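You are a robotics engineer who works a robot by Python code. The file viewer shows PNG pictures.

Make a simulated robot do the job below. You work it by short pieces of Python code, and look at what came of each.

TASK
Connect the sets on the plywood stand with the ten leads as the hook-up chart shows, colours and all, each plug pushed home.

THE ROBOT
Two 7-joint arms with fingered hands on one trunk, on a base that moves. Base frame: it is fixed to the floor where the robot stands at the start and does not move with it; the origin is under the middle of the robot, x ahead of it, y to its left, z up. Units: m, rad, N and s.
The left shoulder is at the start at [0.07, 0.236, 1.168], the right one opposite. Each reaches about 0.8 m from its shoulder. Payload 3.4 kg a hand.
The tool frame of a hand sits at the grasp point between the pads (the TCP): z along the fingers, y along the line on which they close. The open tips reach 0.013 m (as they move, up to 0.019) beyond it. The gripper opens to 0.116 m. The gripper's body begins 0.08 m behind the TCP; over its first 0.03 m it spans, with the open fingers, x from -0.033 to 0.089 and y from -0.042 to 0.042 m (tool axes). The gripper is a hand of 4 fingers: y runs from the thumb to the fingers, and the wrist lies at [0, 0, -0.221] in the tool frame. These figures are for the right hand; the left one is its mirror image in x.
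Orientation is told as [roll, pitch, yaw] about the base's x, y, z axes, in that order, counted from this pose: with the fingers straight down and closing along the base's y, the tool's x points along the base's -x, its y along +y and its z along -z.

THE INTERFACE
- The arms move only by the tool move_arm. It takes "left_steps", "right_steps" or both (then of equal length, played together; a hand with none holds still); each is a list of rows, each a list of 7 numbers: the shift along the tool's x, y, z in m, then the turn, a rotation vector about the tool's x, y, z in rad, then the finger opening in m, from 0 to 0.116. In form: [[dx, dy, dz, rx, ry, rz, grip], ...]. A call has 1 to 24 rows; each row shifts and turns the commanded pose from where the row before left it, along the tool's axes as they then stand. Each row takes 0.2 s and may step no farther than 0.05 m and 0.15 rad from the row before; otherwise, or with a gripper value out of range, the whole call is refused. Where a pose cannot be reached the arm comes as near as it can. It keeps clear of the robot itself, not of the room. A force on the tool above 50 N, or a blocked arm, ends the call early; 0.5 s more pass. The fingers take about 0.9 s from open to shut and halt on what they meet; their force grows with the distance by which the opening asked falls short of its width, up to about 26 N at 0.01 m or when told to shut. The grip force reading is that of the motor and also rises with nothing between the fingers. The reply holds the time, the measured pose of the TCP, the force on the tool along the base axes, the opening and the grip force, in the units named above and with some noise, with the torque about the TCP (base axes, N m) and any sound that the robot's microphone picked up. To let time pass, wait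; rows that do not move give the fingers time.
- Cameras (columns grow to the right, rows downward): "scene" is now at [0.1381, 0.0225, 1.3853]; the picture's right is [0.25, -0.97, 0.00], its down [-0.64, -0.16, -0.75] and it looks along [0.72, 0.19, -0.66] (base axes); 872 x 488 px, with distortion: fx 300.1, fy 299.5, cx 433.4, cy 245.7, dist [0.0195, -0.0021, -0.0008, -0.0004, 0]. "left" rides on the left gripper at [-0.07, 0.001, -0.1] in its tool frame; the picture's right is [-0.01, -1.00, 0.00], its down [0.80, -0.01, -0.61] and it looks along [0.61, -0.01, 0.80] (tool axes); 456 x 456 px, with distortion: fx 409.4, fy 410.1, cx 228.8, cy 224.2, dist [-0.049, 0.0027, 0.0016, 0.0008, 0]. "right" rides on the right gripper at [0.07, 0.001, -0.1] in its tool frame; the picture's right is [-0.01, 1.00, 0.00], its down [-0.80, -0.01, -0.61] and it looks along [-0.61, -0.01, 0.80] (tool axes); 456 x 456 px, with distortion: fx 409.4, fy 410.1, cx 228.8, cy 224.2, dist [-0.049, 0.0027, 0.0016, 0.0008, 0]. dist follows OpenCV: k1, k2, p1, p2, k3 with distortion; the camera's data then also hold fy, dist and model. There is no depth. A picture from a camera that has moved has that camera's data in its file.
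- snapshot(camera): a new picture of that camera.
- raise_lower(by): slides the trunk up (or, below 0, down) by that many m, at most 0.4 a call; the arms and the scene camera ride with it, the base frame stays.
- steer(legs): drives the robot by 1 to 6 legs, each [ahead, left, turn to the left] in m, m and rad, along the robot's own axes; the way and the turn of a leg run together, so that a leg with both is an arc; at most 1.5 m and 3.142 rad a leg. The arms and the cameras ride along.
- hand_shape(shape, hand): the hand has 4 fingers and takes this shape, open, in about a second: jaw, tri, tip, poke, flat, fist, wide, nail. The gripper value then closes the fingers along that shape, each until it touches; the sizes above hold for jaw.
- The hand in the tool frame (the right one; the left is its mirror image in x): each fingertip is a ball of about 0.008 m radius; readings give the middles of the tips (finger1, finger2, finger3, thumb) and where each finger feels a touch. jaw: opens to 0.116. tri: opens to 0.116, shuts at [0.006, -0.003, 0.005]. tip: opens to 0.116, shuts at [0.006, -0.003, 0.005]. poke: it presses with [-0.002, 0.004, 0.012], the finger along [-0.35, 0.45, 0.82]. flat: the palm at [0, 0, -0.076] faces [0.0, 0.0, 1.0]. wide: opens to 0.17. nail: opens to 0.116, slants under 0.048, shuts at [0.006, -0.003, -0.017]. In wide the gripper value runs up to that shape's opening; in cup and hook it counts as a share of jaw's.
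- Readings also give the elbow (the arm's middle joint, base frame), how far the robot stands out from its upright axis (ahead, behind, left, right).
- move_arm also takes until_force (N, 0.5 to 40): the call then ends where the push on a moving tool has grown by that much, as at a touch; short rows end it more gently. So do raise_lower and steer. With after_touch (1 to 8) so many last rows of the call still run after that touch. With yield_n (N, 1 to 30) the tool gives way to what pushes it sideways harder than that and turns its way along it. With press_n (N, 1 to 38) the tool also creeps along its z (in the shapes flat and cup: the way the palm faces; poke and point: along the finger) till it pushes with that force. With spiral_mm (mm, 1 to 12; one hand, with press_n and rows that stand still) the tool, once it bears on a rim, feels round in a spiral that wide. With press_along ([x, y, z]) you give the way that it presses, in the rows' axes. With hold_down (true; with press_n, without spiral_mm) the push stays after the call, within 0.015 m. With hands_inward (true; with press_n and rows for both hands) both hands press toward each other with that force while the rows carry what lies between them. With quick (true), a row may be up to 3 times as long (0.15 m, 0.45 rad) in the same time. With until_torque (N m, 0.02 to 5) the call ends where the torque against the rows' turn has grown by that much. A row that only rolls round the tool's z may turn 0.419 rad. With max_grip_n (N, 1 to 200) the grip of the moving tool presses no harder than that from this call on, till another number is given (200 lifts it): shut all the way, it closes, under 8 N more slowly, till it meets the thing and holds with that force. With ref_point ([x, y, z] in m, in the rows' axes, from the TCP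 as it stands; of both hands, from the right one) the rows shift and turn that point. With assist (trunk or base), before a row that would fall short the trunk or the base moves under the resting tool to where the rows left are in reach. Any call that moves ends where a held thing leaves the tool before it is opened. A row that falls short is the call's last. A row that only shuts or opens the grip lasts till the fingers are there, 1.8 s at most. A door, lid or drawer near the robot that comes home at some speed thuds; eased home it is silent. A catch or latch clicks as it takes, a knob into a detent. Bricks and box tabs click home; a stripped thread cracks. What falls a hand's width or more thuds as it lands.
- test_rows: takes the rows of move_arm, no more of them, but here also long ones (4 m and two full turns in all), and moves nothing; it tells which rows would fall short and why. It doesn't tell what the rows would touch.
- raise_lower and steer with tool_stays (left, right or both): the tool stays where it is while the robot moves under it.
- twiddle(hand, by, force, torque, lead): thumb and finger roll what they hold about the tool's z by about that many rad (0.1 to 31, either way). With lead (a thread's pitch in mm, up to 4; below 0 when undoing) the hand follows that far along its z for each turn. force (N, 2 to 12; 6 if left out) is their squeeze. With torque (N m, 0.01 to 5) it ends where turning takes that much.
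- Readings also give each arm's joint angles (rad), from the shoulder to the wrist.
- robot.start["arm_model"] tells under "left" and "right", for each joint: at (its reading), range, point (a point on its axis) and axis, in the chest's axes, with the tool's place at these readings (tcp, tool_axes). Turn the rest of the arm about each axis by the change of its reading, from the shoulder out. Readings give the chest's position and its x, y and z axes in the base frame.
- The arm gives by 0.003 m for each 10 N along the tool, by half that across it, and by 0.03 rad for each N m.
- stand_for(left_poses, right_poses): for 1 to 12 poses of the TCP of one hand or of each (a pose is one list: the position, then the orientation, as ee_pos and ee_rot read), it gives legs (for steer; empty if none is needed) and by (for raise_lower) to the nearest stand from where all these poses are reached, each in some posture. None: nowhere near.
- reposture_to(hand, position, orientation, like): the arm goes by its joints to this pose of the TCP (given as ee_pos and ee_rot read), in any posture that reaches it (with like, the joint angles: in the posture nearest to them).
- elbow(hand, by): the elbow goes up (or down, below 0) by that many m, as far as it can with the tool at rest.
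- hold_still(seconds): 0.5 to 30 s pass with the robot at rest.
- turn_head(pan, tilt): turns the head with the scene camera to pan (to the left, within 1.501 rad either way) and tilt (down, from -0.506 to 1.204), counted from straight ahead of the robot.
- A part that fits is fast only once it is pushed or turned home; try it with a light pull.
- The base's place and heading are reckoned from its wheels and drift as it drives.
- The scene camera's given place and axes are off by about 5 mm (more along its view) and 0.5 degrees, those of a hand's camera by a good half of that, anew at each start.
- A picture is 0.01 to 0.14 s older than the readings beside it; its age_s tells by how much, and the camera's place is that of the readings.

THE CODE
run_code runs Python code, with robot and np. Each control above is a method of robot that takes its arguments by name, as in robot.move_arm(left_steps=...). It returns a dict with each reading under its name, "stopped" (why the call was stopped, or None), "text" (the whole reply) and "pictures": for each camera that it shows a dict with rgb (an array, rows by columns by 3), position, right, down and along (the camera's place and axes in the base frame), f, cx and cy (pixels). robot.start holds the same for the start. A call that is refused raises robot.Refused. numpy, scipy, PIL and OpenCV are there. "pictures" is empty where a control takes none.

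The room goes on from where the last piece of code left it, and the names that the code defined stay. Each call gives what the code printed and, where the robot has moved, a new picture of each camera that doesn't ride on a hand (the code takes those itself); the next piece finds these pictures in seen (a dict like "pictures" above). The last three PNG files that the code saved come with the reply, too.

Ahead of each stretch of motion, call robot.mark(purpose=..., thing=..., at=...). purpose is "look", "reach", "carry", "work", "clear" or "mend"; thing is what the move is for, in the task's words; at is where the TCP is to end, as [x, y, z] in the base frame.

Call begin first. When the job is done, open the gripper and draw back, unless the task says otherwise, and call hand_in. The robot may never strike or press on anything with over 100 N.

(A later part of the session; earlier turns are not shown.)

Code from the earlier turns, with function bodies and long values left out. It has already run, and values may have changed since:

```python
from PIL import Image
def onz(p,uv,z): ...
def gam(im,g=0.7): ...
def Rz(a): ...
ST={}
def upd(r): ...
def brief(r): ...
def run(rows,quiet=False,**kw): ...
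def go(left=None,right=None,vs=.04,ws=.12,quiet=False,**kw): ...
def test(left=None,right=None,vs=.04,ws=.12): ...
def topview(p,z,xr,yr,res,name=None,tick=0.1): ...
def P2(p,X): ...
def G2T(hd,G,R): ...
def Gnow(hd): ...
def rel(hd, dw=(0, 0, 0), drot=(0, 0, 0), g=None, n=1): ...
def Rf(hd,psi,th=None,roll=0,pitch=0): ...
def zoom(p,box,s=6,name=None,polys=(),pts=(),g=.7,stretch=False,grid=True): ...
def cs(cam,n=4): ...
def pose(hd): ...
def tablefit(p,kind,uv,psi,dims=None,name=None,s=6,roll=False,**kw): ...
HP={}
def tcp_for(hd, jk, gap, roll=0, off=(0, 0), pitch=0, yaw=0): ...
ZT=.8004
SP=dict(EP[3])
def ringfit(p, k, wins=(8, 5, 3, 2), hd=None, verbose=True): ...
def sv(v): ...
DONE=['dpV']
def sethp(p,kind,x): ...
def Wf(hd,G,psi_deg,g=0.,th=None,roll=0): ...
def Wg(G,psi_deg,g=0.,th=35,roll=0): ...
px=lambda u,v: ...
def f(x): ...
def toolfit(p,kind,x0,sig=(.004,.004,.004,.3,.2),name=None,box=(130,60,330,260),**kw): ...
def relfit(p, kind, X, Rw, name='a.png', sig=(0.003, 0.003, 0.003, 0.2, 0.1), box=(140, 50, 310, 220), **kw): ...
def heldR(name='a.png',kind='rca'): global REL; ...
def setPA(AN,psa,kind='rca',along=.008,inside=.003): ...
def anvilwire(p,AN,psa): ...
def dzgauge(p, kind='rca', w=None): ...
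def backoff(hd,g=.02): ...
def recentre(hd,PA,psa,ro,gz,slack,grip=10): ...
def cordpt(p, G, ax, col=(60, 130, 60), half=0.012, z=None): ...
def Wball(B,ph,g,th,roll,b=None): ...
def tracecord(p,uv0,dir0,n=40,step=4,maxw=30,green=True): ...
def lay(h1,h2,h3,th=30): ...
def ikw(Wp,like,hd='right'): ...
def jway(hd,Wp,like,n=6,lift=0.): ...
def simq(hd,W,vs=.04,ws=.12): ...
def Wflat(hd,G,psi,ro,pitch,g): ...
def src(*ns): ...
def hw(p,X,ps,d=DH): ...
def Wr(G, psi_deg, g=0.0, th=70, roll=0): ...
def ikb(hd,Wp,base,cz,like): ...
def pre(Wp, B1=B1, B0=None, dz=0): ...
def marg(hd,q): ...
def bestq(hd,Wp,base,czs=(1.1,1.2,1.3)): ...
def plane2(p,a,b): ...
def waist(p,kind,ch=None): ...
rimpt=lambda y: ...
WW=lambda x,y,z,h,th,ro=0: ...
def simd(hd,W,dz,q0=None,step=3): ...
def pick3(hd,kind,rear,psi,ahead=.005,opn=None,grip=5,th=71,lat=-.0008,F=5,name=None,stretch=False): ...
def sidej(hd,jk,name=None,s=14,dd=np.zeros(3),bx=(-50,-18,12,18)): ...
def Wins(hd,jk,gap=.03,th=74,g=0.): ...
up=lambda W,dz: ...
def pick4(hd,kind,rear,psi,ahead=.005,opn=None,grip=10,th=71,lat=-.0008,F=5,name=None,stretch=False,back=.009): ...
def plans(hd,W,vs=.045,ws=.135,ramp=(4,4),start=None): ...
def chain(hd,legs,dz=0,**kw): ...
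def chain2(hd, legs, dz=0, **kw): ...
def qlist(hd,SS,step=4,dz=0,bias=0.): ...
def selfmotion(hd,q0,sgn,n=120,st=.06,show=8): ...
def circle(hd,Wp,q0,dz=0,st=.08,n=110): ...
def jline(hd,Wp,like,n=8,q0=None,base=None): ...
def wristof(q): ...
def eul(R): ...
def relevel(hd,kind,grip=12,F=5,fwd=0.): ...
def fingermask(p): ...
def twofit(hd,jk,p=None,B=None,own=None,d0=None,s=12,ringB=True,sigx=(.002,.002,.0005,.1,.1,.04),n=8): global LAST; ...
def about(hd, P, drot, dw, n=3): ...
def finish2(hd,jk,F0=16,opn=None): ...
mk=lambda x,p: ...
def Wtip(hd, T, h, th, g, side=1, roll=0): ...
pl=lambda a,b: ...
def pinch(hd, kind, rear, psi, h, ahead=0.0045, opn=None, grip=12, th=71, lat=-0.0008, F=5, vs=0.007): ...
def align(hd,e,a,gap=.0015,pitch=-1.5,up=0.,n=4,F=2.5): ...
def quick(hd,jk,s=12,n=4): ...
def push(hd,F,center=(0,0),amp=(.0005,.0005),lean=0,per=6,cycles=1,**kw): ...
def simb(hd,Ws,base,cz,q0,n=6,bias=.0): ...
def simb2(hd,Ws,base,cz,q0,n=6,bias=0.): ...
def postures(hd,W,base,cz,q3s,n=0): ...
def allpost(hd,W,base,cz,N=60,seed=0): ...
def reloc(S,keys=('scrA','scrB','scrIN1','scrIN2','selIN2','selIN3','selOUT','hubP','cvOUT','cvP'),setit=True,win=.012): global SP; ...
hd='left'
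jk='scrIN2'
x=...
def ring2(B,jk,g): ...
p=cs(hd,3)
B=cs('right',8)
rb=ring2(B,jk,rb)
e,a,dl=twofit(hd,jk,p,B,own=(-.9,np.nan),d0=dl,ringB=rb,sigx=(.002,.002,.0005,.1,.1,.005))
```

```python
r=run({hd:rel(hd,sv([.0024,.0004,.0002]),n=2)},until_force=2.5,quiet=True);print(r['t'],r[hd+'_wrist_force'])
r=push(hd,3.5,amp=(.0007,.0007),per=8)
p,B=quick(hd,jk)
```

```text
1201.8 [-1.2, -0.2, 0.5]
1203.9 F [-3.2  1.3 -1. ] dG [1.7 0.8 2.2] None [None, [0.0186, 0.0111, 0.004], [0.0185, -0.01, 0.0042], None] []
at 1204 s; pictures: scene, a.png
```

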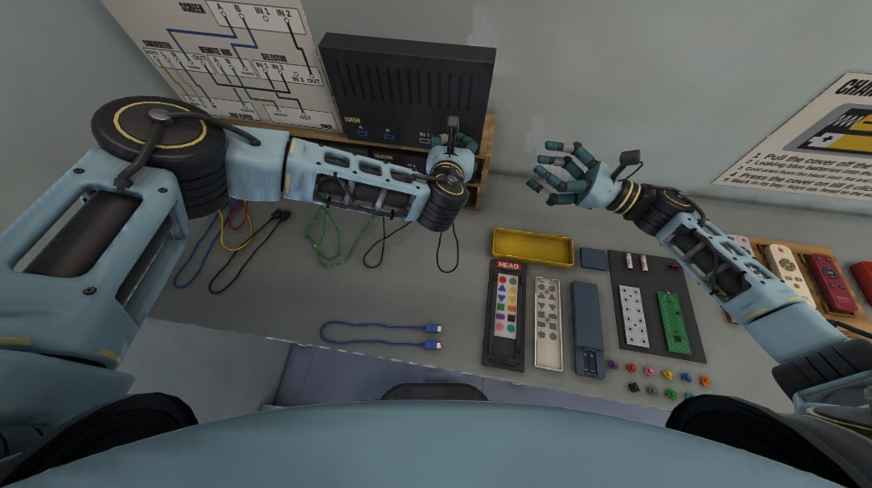

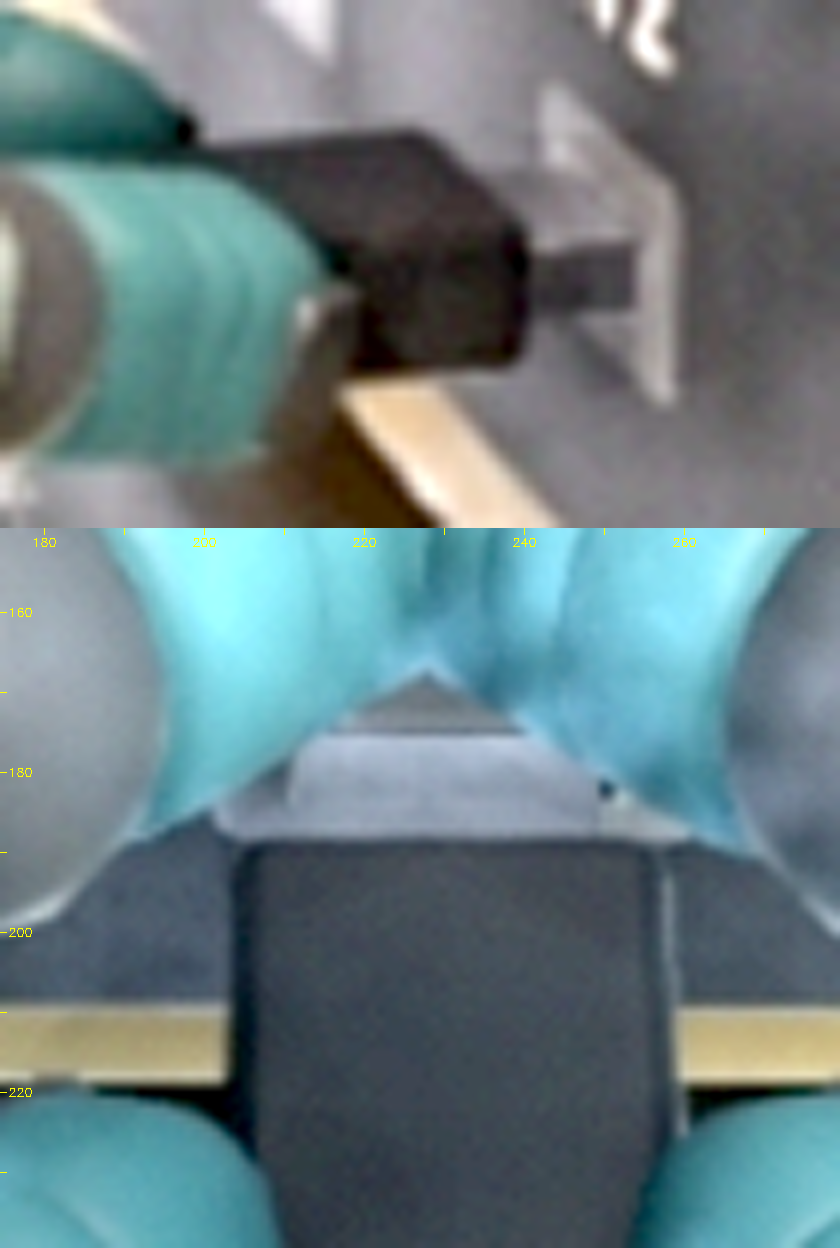

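```python
r=push(hd,8,center=(.0004,-.0016))
f=Rz(-SP['yaw'])@r[hd+'_wrist_force']
r=push(hd,11,lean=8,center=(np.clip(f[1]*.0003,-.0005,.0005),np.clip(f[2]*.0003,-.0005,.0005)))
if not r.get('heard'): r=push(hd,17,lean=4,max_grip_n=200)
p,B=quick(hd,jk)
```

```text
1205.5 F [-6.1 -0.5  0. ] dG [ 2.4 -1.1 -2.5] None [None, [0.0191, 0.01, 0.0037], [0.0189, -0.01, 0.0041], None] []
1207.3 F [-11.2  -0.7  -1.6] dG [1.7 1.1 1.2] None [None, [0.0191, 0.0098, 0.0041], [0.0187, -0.0099, 0.004], None] []
1208.9 F [-15.    0.3  -0.4] dG [ 5.2 -0.6  0.2] snap [None, [0.0186, 0.0094, 0.0044], [0.0188, -0.0099, 0.004], None] []
at 1209 s; pictures: scene, a.png
```

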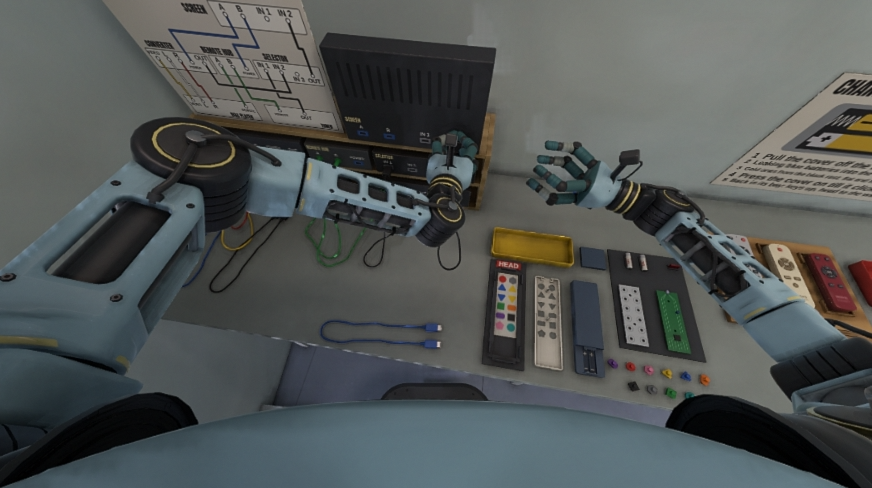

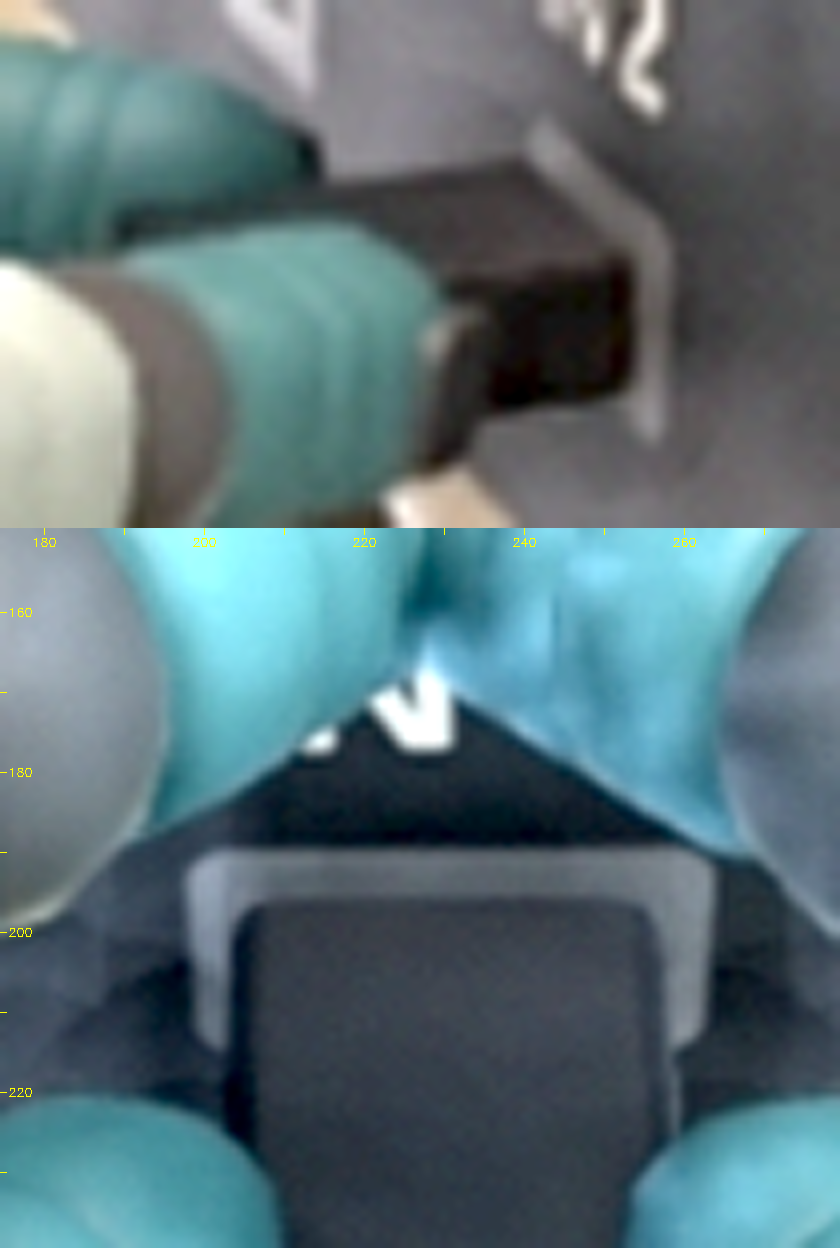

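```python
p=finish2(hd,jk,17);DONE.append(jk);HP.pop(hd);brief(ST)
S=cs('scene',4);topview(S,ZT,(.38,.92),(-.25,.6),.0007,'a.png')
```

```text
pull (in,left,up) N [-3.   0.2 -0.9] None
pull (in,left,up) N [ 2.6 -1.3 -0.6] None
None 1212.1
t=1212.1 stopped=None
 l p=[0.8389, -0.0991, 1.052] e=[0.049, -1.413, 0.015] F=[-0.1, 0.1, 0.0] gap=0.0275 gf=0.2 elb=[0.5114, 0.1284, 1.2451] q=[1.43, 0.15, -2.09, 1.58, -0.15, -1.29, -2.64]
 r p=[0.8094, -0.2702, 1.0697] e=[-3.123, 1.483, 1.383] F=[0.1, -0.4, -0.4] gap=0.0493 gf=0.2 elb=[0.4882, -0.5989, 1.1345] q=[0.26, 0.92, -0.52, 1.46, -0.35, 0.94, 2.8]
  >> left_mean force: [1.51, -0.56, -0.46] | right_mean force: [0.26, 0.13, 0.0] | left joints allow a turn about the tool's z of: [0.873, -5.236]
at 1212 s; pictures: scene, left.png, a.png
```

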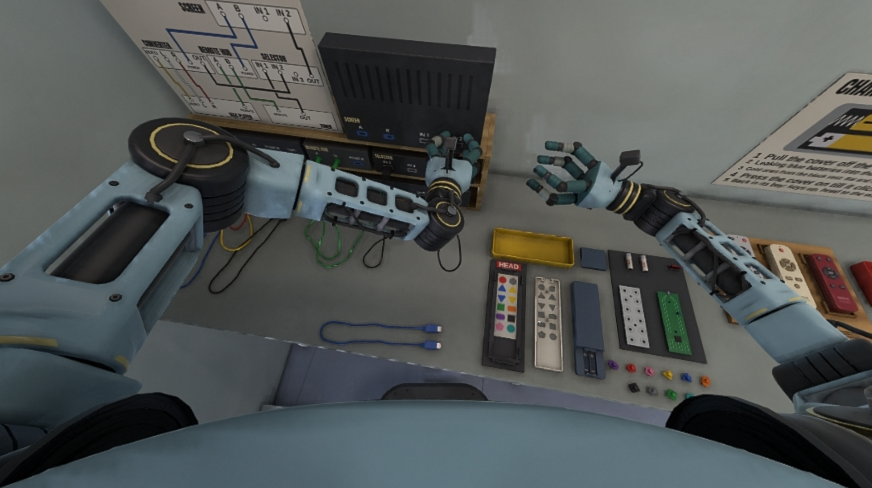

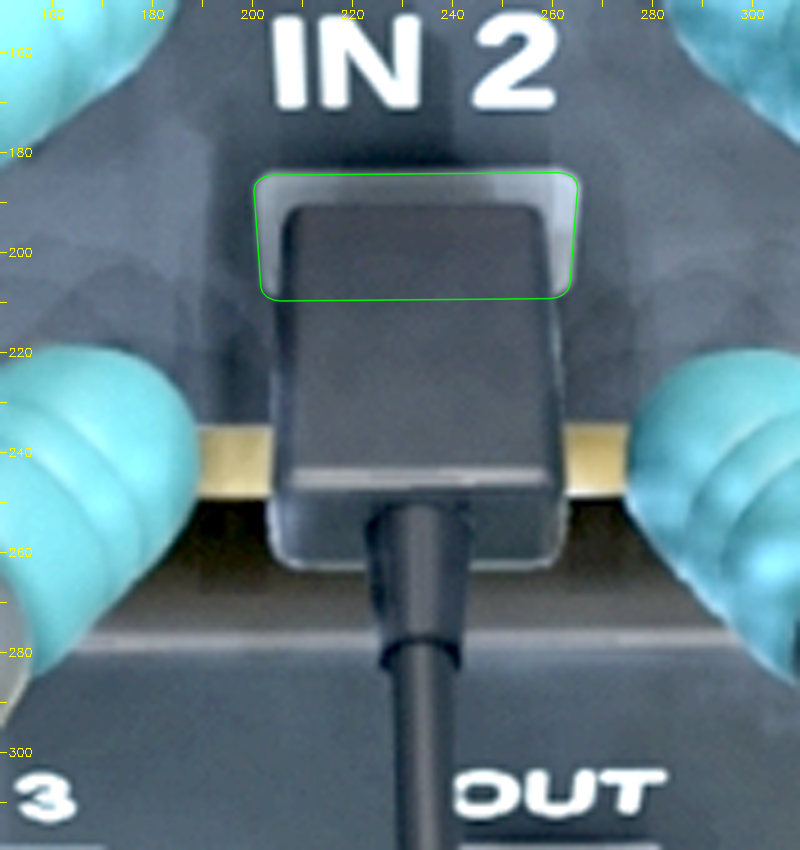

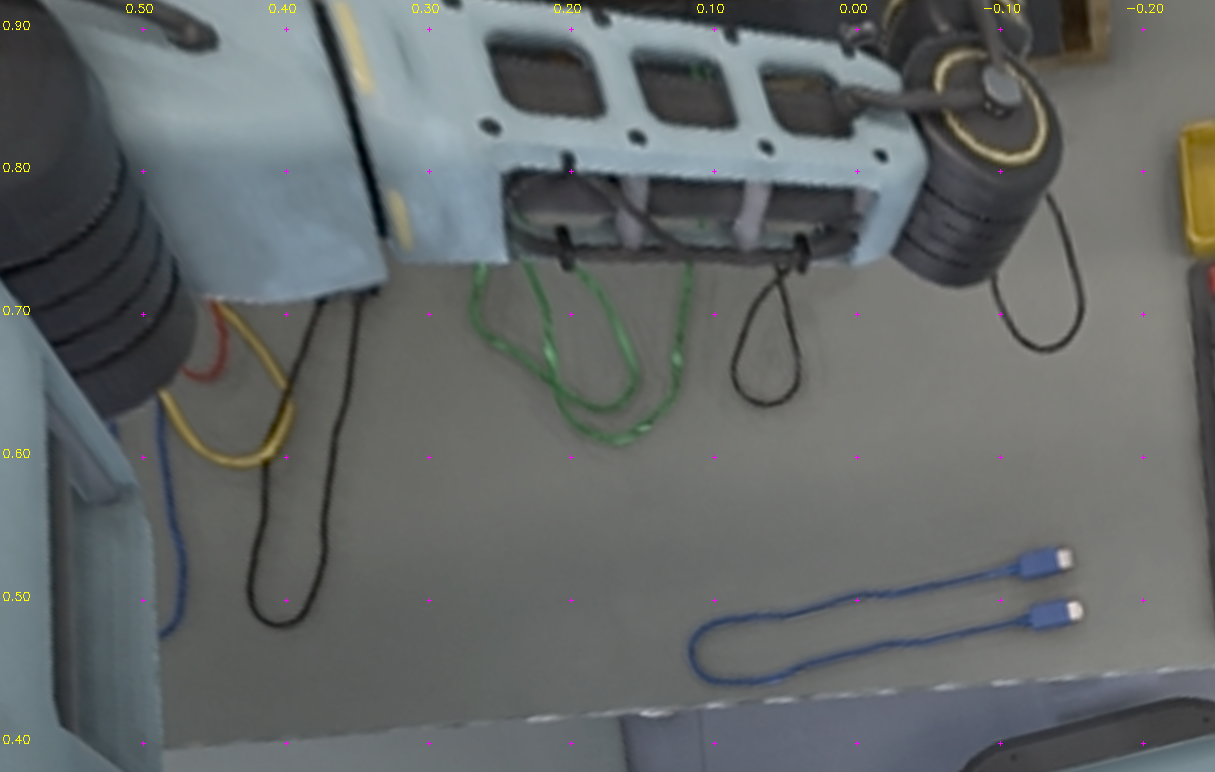

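```python
print(ST['chest position'],ST['trunk travel'] if 'trunk travel' in ST else [k for k in ST if 'trunk' in k])
base=np.array(ST['robot x, y, heading'])
o,R=pose('left')
HB=Wf('left',[.69,.372,.845],-16,.024,73)
WL=[(o,R,.027),(o+sv([-.03,0,.008]),R,.027),Wf('left',[.75,-.05,1.075],0,.027,82),Wf('left',[.71,.15,1.0],-8,.024,80),Wf('left',[.685,.33,.90],-15,.024,75),HB,Wf('left',[.72,.37,.809],-18,.02,71),Wf('left',[.73,.35,.90],-8,0,75),Wins('left','cvOUT',.035,66),Wins('left','cvOUT',.022,84)]
for cz in (1.30,1.25,1.21):
    print(cz);simb('left',WL,base,cz,ST['left_joint angles'])
SIDE5=Wf('right',[.775,.135,.98],82,.05,88)
o2,R2=pose('right')
WR=[(o2,R2,.05),Wf('right',[.70,-.2,1.06],80,.05,92),Wf('right',[.70,.0,1.03],80,.05,90),SIDE5]
for cz in (1.30,1.25,1.21):
    print(cz);simb('right',WR,base,cz,ST['right_joint angles'])
```

```text
[0.2492, -0.2009, 1.2991] ['trunk travel left (down, up)']
1.3
[ 0.81 -0.1   1.04] [ 1.44  0.17 -2.09  1.68 -0.14 -1.37 -2.66] 0.000 elb [0.51 0.13 1.25]
[ 0.75 -0.05  1.08] [ 1.56  0.46 -2.18  2.08 -0.26 -1.42 -2.64] 0.000 elb [0.48 0.21 1.28]
[0.71 0.15 1.  ] [ 1.66  1.06 -2.56  1.97 -1.02 -0.88 -2.16] 0.000 elb [0.34 0.31 1.29]
[0.68 0.33 0.9 ] [ 1.32  0.99 -2.57  1.12 -1.77 -0.97 -1.2 ] 0.000 elb [0.35 0.3  1.24]
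[0.69 0.37 0.84] [ 0.81  0.64 -2.52  0.2  -1.71 -1.16 -0.74] 0.002 elb [0.36 0.23 1.13]
[0.72 0.37 0.81] [ 0.94  0.64 -2.57  0.43 -1.7  -1.12 -0.86] 0.054 elb [0.38 0.23 1.15]
[0.73 0.35 0.9 ] [ 1.29  0.88 -2.53  0.99 -1.61 -0.89 -1.18] 0.036 elb [0.37 0.28 1.23]
[0.8  0.3  0.94] [ 1.52  0.86 -2.41  1.31 -0.92 -0.45 -1.85] 0.000 elb [0.39 0.28 1.27]
[0.81 0.3  0.94] [ 1.28  0.77 -2.32  1.1  -1.13 -0.84 -1.65] 0.000 elb [0.4  0.26 1.22]
1.25
[ 0.81 -0.1   1.04] [ 1.54  0.21 -2.02  1.78 -0.05 -1.38 -2.73] 0.000 elb [0.51 0.14 1.23]
[ 0.75 -0.05  1.08] [ 1.66  0.52 -2.1   2.18 -0.14 -1.4  -2.72] 0.000 elb [0.47 0.22 1.26]
[0.71 0.15 1.  ] [ 1.74  1.24 -2.45  2.11 -0.94 -0.7  -2.33] 0.000 elb [0.3  0.32 1.25]
[0.68 0.33 0.9 ] [ 1.54  1.16 -2.57  1.33 -1.93 -0.82 -1.18] 0.000 elb [0.31 0.31 1.22]
[0.69 0.37 0.84] [ 1.21  0.91 -2.54  0.82 -1.87 -1.03 -0.96] 0.000 elb [0.36 0.29 1.17]
[0.72 0.37 0.81] [ 0.97  0.66 -2.57  0.35 -1.79 -1.1  -0.74] 0.011 elb [0.38 0.24 1.1 ]
[0.73 0.35 0.9 ] [ 1.5   1.04 -2.53  1.22 -1.71 -0.76 -1.22] 0.000 elb [0.35 0.3  1.22]
[0.8  0.3  0.94] [ 1.7   0.95 -2.45  1.46 -0.77 -0.38 -2.03] 0.000 elb [0.37 0.29 1.25]
[0.81 0.3  0.94] [ 1.43  0.9  -2.31  1.31 -1.1  -0.76 -1.77] 0.000 elb [0.38 0.29 1.21]
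1.21
[ 0.81 -0.1   1.04] [ 1.61  0.24 -1.97  1.85  0.03 -1.39 -2.78] 0.000 elb [0.51 0.15 1.21]
[ 0.75 -0.05  1.08] [ 1.73  0.56 -2.02  2.24 -0.04 -1.39 -2.79] 0.000 elb [0.46 0.22 1.24]
[0.71 0.15 1.  ] [ 1.77  1.36 -2.34  2.2  -0.78 -0.58 -2.51] 0.000 elb [0.27 0.32 1.21]
[0.68 0.33 0.9 ] [ 1.62  1.32 -2.44  1.46 -2.16 -0.65 -1.07] 0.000 elb [0.27 0.32 1.19]
[0.69 0.37 0.84] [ 1.36  1.08 -2.44  1.03 -2.07 -0.9  -0.96] 0.000 elb [0.33 0.31 1.16]
[0.72 0.37 0.81] [ 1.16  0.84 -2.43  0.66 -2.03 -0.99 -0.81] 0.000 elb [0.37 0.27 1.11]
[0.73 0.35 0.9 ] [ 1.54  1.2  -2.34  1.35 -1.93 -0.58 -1.17] 0.000 elb [0.31 0.32 1.19]
[0.8  0.3  0.94] [ 1.78  1.04 -2.4   1.55 -0.55 -0.3  -2.31] 0.000 elb [0.35 0.3  1.22]
[0.81 0.3  0.94] [ 1.42  1.04 -2.12  1.43 -1.11 -0.62 -1.91] 0.000 elb [0.35 0.3  1.17]
1.3
[ 0.7  -0.2   1.06] [ 0.01  1.02 -0.51  1.94 -0.36  0.61  2.76] 0.000 elb [ 0.44 -0.62  1.15]
[0.7  0.   1.03] [ 0.5   0.52 -1.03  1.66 -0.67  0.25  2.92] 0.000 elb [ 0.52 -0.49  1.09]
[0.78 0.14 0.98] [ 0.86 -0.27 -0.85  0.34 -0.62  0.71  2.56] 0.000 elb [ 0.54 -0.27  1.15]
1.25
[ 0.7  -0.2   1.06] [ 0.04  1.12 -0.46  2.06 -0.32  0.54  2.85] 0.000 elb [ 0.45 -0.64  1.12]
[0.7  0.   1.03] [ 0.68  0.62 -1.17  1.8  -0.57  0.12  3.  ] 0.000 elb [ 0.55 -0.51  1.07]
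[0.78 0.14 0.98] [ 0.85 -0.06 -1.07  0.79 -0.58  0.47  2.81] 0.000 elb [ 0.56 -0.32  1.08]
1.21
[ 0.7  -0.2   1.06] [ 0.07  1.21 -0.42  2.15 -0.29  0.49  2.94] 0.000 elb [ 0.46 -0.65  1.1 ]
[0.7  0.   1.03] [ 0.86  0.68 -1.28  1.88 -0.43  0.03  3.  ] 0.000 elb [ 0.58 -0.51  1.07]
[0.78 0.14 0.98] [ 0.95  0.04 -1.22  0.96 -0.45  0.35  2.9 ] 0.000 elb [ 0.58 -0.34  1.06]
at 1212 s; pictures: none, as the robot has not moved
```

```python
DZ=-.08
HB=Wf('left',[.695,.372,.85],-16,.024,73)
WL=[(o+sv([-.03,0,.008]),R,.027),Wf('left',[.75,-.05,1.08],0,.027,82),Wf('left',[.71,.15,1.04],-8,.024,80),Wf('left',[.69,.33,.965],-15,.024,75),up(HB,-DZ)]
WR=[(o2+[-.01,0,0],R2,.05),Wf('right',[.77,-.27,1.08],79,.05,94),Wf('right',[.715,-.19,1.11],80,.05,92),Wf('right',[.715,0,1.10],81,.05,90),up(SIDE5,-DZ)]
t_=test(left=WL,right=WR)
```

```text
18 rows: every row is in reach
left fingertips at the last pose, as now bent (base frame): [[0.706, 0.39, 0.963], [0.697, 0.393, 0.927], [0.685, 0.351, 0.927], [0.695, 0.348, 0.963]]
right fingertips at the last pose, as now bent (base frame): [[0.808, 0.131, 1.097], [0.807, 0.13, 1.059], [0.742, 0.138, 1.059], [0.742, 0.14, 1.097]]
at 1212 s; pictures: scene
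```

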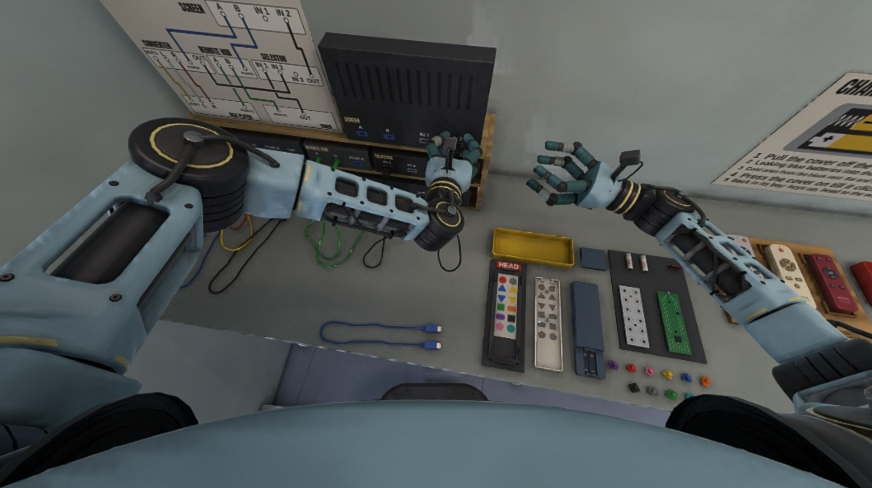

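```python
THING='third black lead, first plug';hd='left';jk='cvOUT'
SIDE5=Wf('right',[.772,.135,.98],70,.05,88)
WR=[(o2+[-.01,0,0],R2,.05),Wf('right',[.77,-.27,1.08],77,.05,94),Wf('right',[.715,-.19,1.11],74,.05,92),Wf('right',[.715,0,1.10],71,.05,90),up(SIDE5,-DZ)]
t_=test(left=WL,right=WR)
if 'every row' in t_['text']:
    robot.mark(purpose='reach',thing=THING,at=HB[0].tolist())
    r=go(left=WL,right=WR,quiet=True)
    if not r['stopped']:
        r=upd(robot.raise_lower(by=DZ));brief(r)
    p=cs('left',4);Image.fromarray(gam(p['rgb'].astype(float),.7)).resize((912,912)).save('left.png')
    B=cs('right',4);Image.fromarray(gam(B['rgb'].astype(float),.7)).resize((912,912)).save('right.png')
```

```text
18 rows: every row is in reach
left fingertips at the last pose, as now bent (base frame): [[0.706, 0.39, 0.964], [0.697, 0.394, 0.927], [0.685, 0.351, 0.927], [0.695, 0.348, 0.964]]
right fingertips at the last pose, as now bent (base frame): [[0.803, 0.124, 1.097], [0.803, 0.123, 1.059], [0.74, 0.145, 1.059], [0.741, 0.147, 1.097]]
t=1218.7 stopped=None
 l p=[0.6916, 0.3725, 0.8664] e=[-0.018, -1.281, -0.254] F=[0.1, 0.1, 1.4] gap=0.0239 gf=0.0 elb=[0.3125, 0.3035, 1.1533] q=[1.19, 1.14, -2.14, 1.03, -2.25, -0.84, -0.91]
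 r p=[0.7705, 0.1311, 1.0005] e=[0.155, 1.537, -1.768] F=[-0.3, -0.1, 0.0] gap=0.0493 gf=0.0 elb=[0.5684, -0.3551, 1.0387] q=[0.81, 0.07, -1.17, 1.19, -0.24, 0.0, 2.57]
at 1219 s; pictures: scene, left.png, right.png
```

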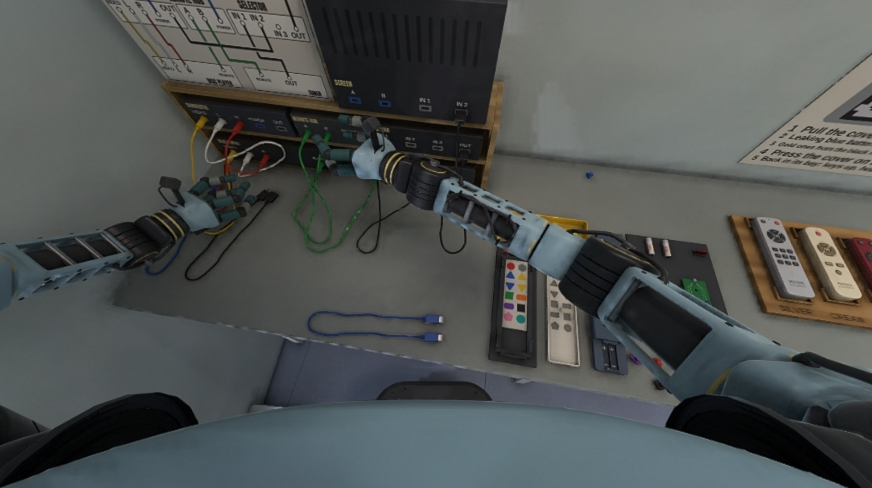

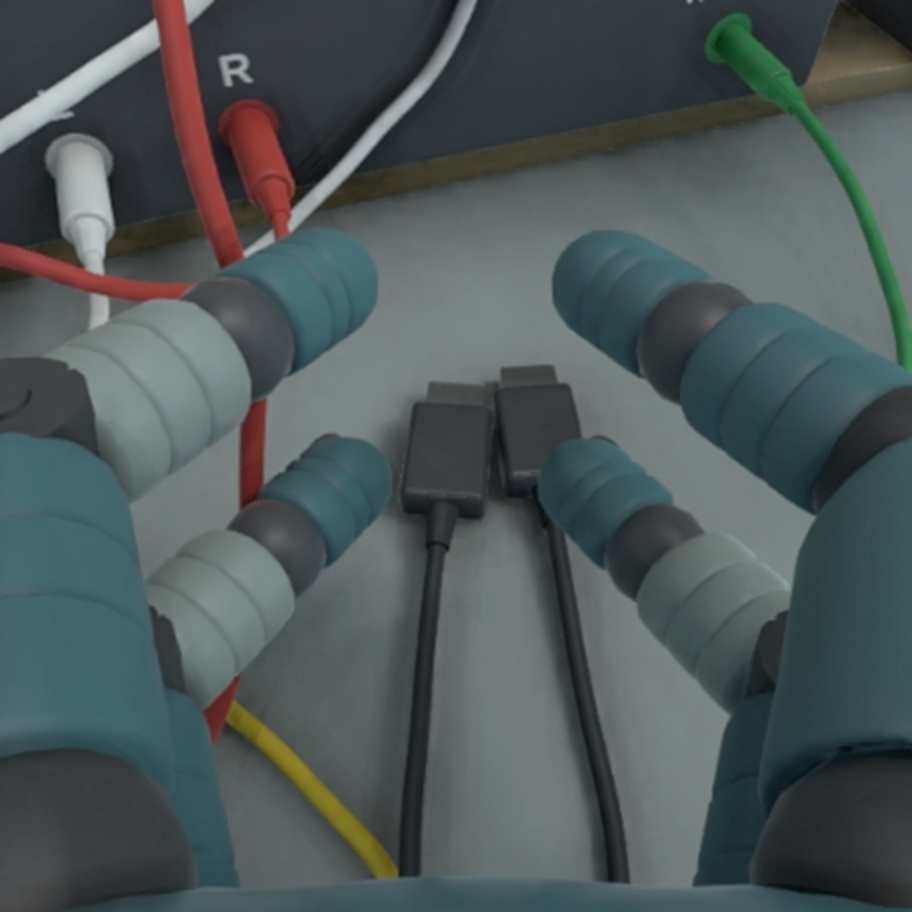

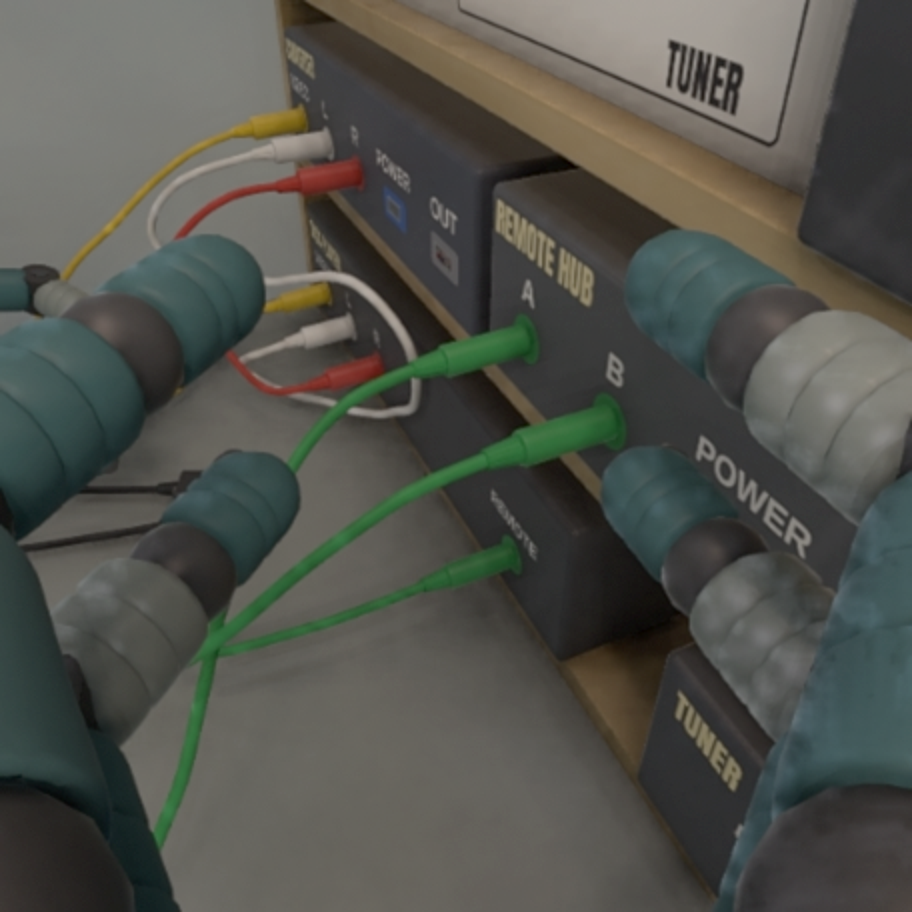

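```python
XL,pL=tablefit(p,'hdmi',(221,253),np.radians(-20),name='a.png',usepin=True)
XR,pR=tablefit(p,'hdmi',(272,243),np.radians(-10),name='b.png',usepin=True)
for uv in [(218,275),(214,320),(209,370),(205,430),(276,270),(286,315),(297,370),(309,430)]:
    q_=onz(p,uv,ZT+.003);print(uv,np.round(q_,4),np.round(Rz(-pL)@(q_-XL)*1e3,1))
print(np.round(Rz(-pL)@(XR-XL)*1e3,1))
S=cs('scene',4);c=P2(S,np.array([.63,.41,.81]))[0];zoom(S,(c[0]-50,c[1]-40,c[0]+50,c[1]+40),10,'s.png',stretch=True)
```

```text
edges 151 med 0.32 outl 0.09 bias 0.22; hdmi rear [0.7133 0.3682 0.8056] psi -20.7
edges 116 med 0.32 outl 0.10 bias -0.06; hdmi rear [0.7128 0.3435 0.8056] psi -10.5
(218, 275) [0.7039 0.372  0.8034] [-10.2   0.2  -2.2]
(214, 320) [0.6839 0.3789 0.8034] [-31.3  -0.4  -2.2]
(209, 370) [0.6645 0.3858 0.8034] [-51.9  -0.8  -2.2]
(205, 430) [0.6442 0.3923 0.8034] [-73.1  -2.   -2.2]
(276, 270) [0.6996 0.3462 0.8034] [ -5.  -25.4  -2.2]
(286, 315) [0.6782 0.3493 0.8034] [-26.2 -30.2  -2.2]
(297, 370) [0.6556 0.3529 0.8034] [-48.6 -34.8  -2.2]
(309, 430) [0.6343 0.3563 0.8034] [-69.6 -39.2  -2.2]
[  8.3 -23.3   0. ]
at 1219 s; pictures: a.png, b.png, s.png
```

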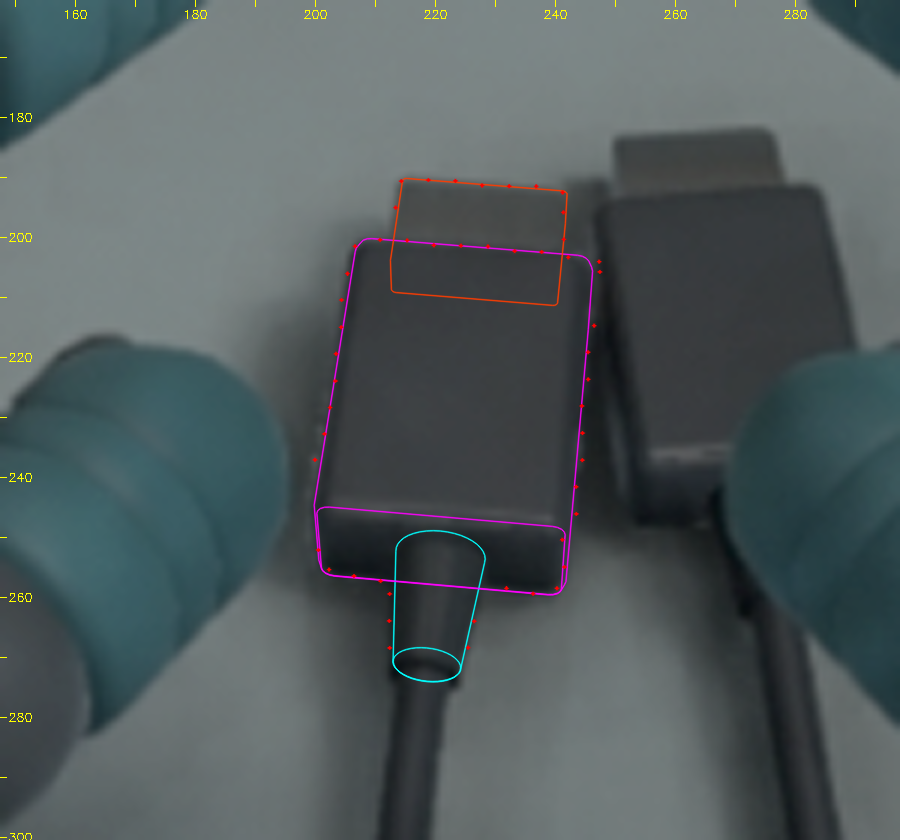

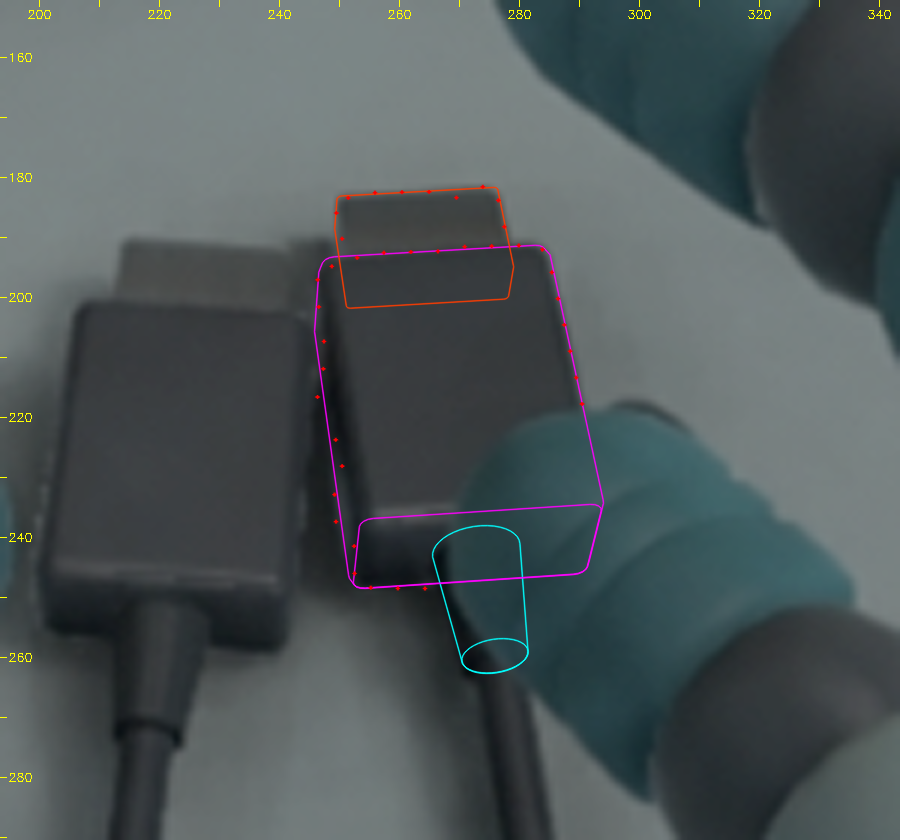

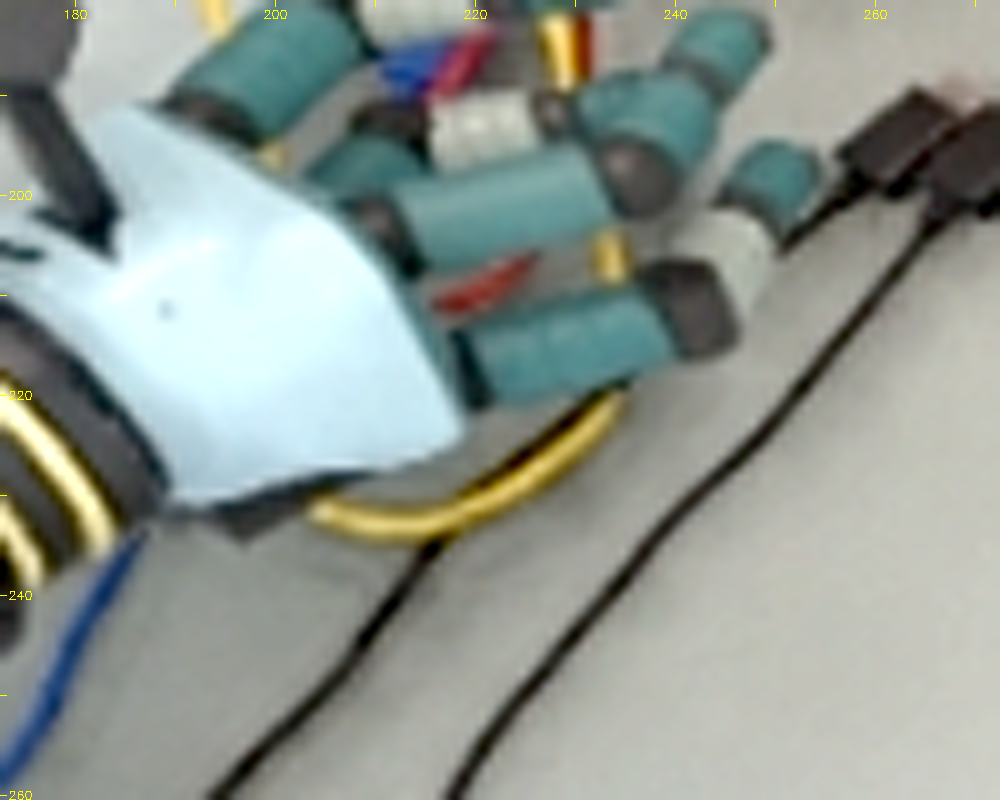

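```python
opn=.0235
Rp=Rf(hd,pL,np.radians(71))
def wl(a,l,z,g=opn):
    G=XL+Rz(pL)@[a,l,0];G[2]=ZT+.0085+z;return (G2T(hd,G,Rp),Rp,g)
W=[wl(-.021,.0045,.014),wl(-.018,.0045,.002),wl(-.009,.0005,.001),wl(-.003,-.0015,.001),wl(.0045,-.001,.001)]
robot.mark(purpose='reach',thing=THING,at=W[-1][0].tolist())
r=go(left=W,vs=.008,ws=.06,until_force=5)
p=cs(hd,4);Image.fromarray(gam(p['rgb'].astype(float),.7)).resize((912,912)).save('left.png')
X,psi=tablefit(p,'hdmi',P2(p,XL)[0],pL,name='a.png',usepin=True);print(np.round(Rz(-psi)@(Gnow(hd)-X)*1e3,1))
```

```text
t=1221.8 stopped=None
 l p=[0.7195, 0.3669, 0.8275] e=[-0.002, -1.235, -0.363] F=[-0.4, -0.5, 1.4] gap=0.0246 gf=0.1 elb=[0.3697, 0.2668, 1.1025] q=[1.03, 0.84, -2.17, 0.55, -2.28, -1.02, -0.73]
 r p=[0.772, 0.1319, 0.9994] e=[0.139, 1.538, -1.783] F=[0.4, -0.1, 0.3] gap=0.0493 gf=0.1 elb=[0.5684, -0.3551, 1.0387] q=[0.81, 0.07, -1.17, 1.2, -0.24, 0.0, 2.57]
  >> left joints allow a turn about the tool's z of: [2.269, -3.665]
edges 190 med 0.22 outl 0.07 bias 0.17; hdmi rear [0.7154 0.3697 0.8056] psi -21.7
[ 2.9 -2.   3.7]
at 1222 s; pictures: scene, left.png, a.png
```

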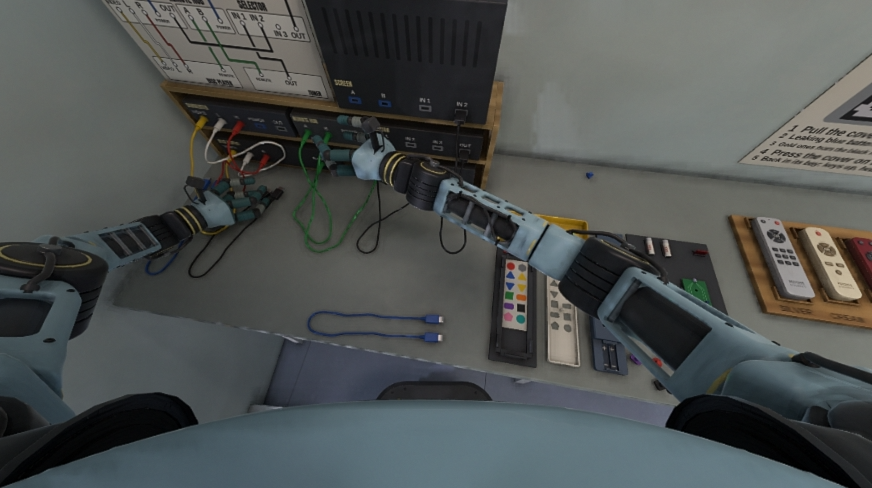

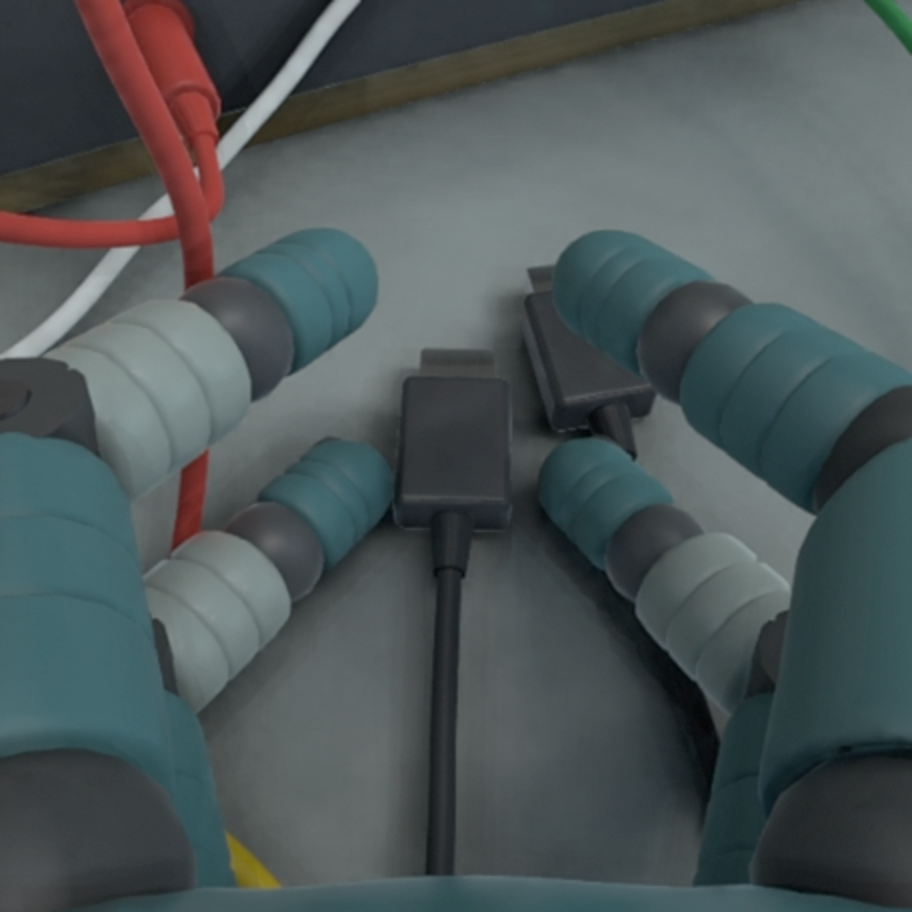

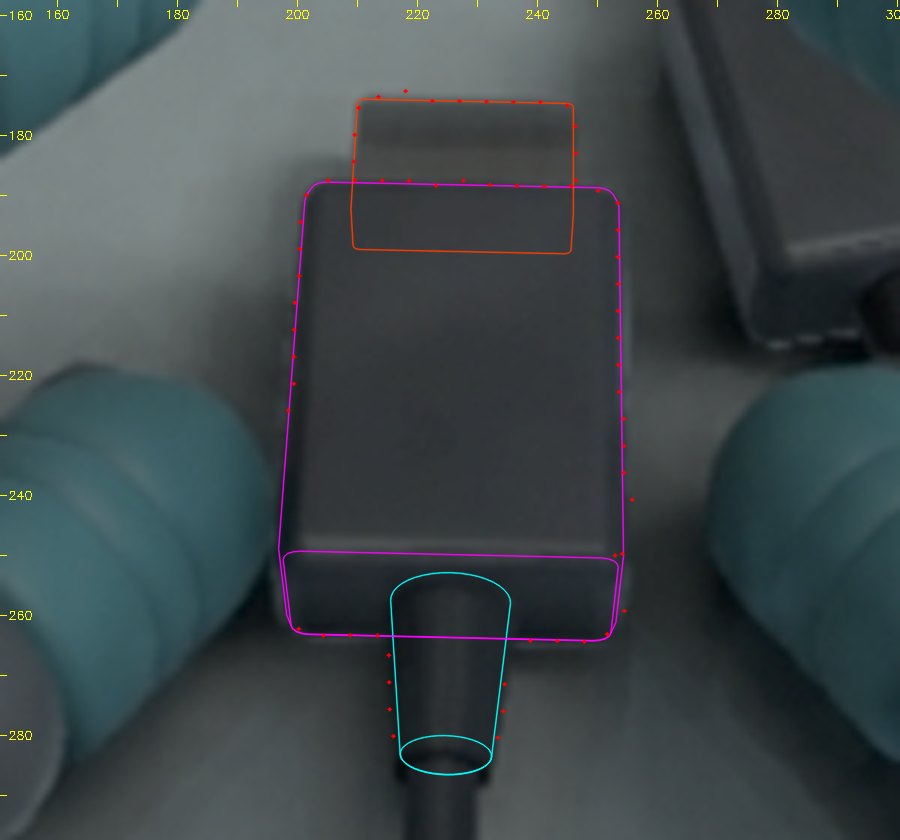

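```python
p=pinch(hd,'hdmi',X,psi,pL,opn=opn,grip=12)
```

```text
off [-1.7  1.7  1.1] G [0.7191 0.3666 0.8075] [0.2, -0.9, 5.0] [None, [0.0183, 0.0088, 0.0036], [0.0206, -0.0138, 0.0082], None] [[-0.0195, 0.0082, 0.0062], [0.0186, 0.0137, 0.0041], [0.0191, -0.0172, 0.0042], [-0.019, -0.0034, 0.006]] 1225.8
edges 155 med 0.34 outl 0.07 bias 0.30; left hdmi ahead,left,dz mm [ 5.24 -1.29 -2.22] ypr [ 0.1 -1.1 -0. ]
at 1226 s; pictures: scene, left.png
```

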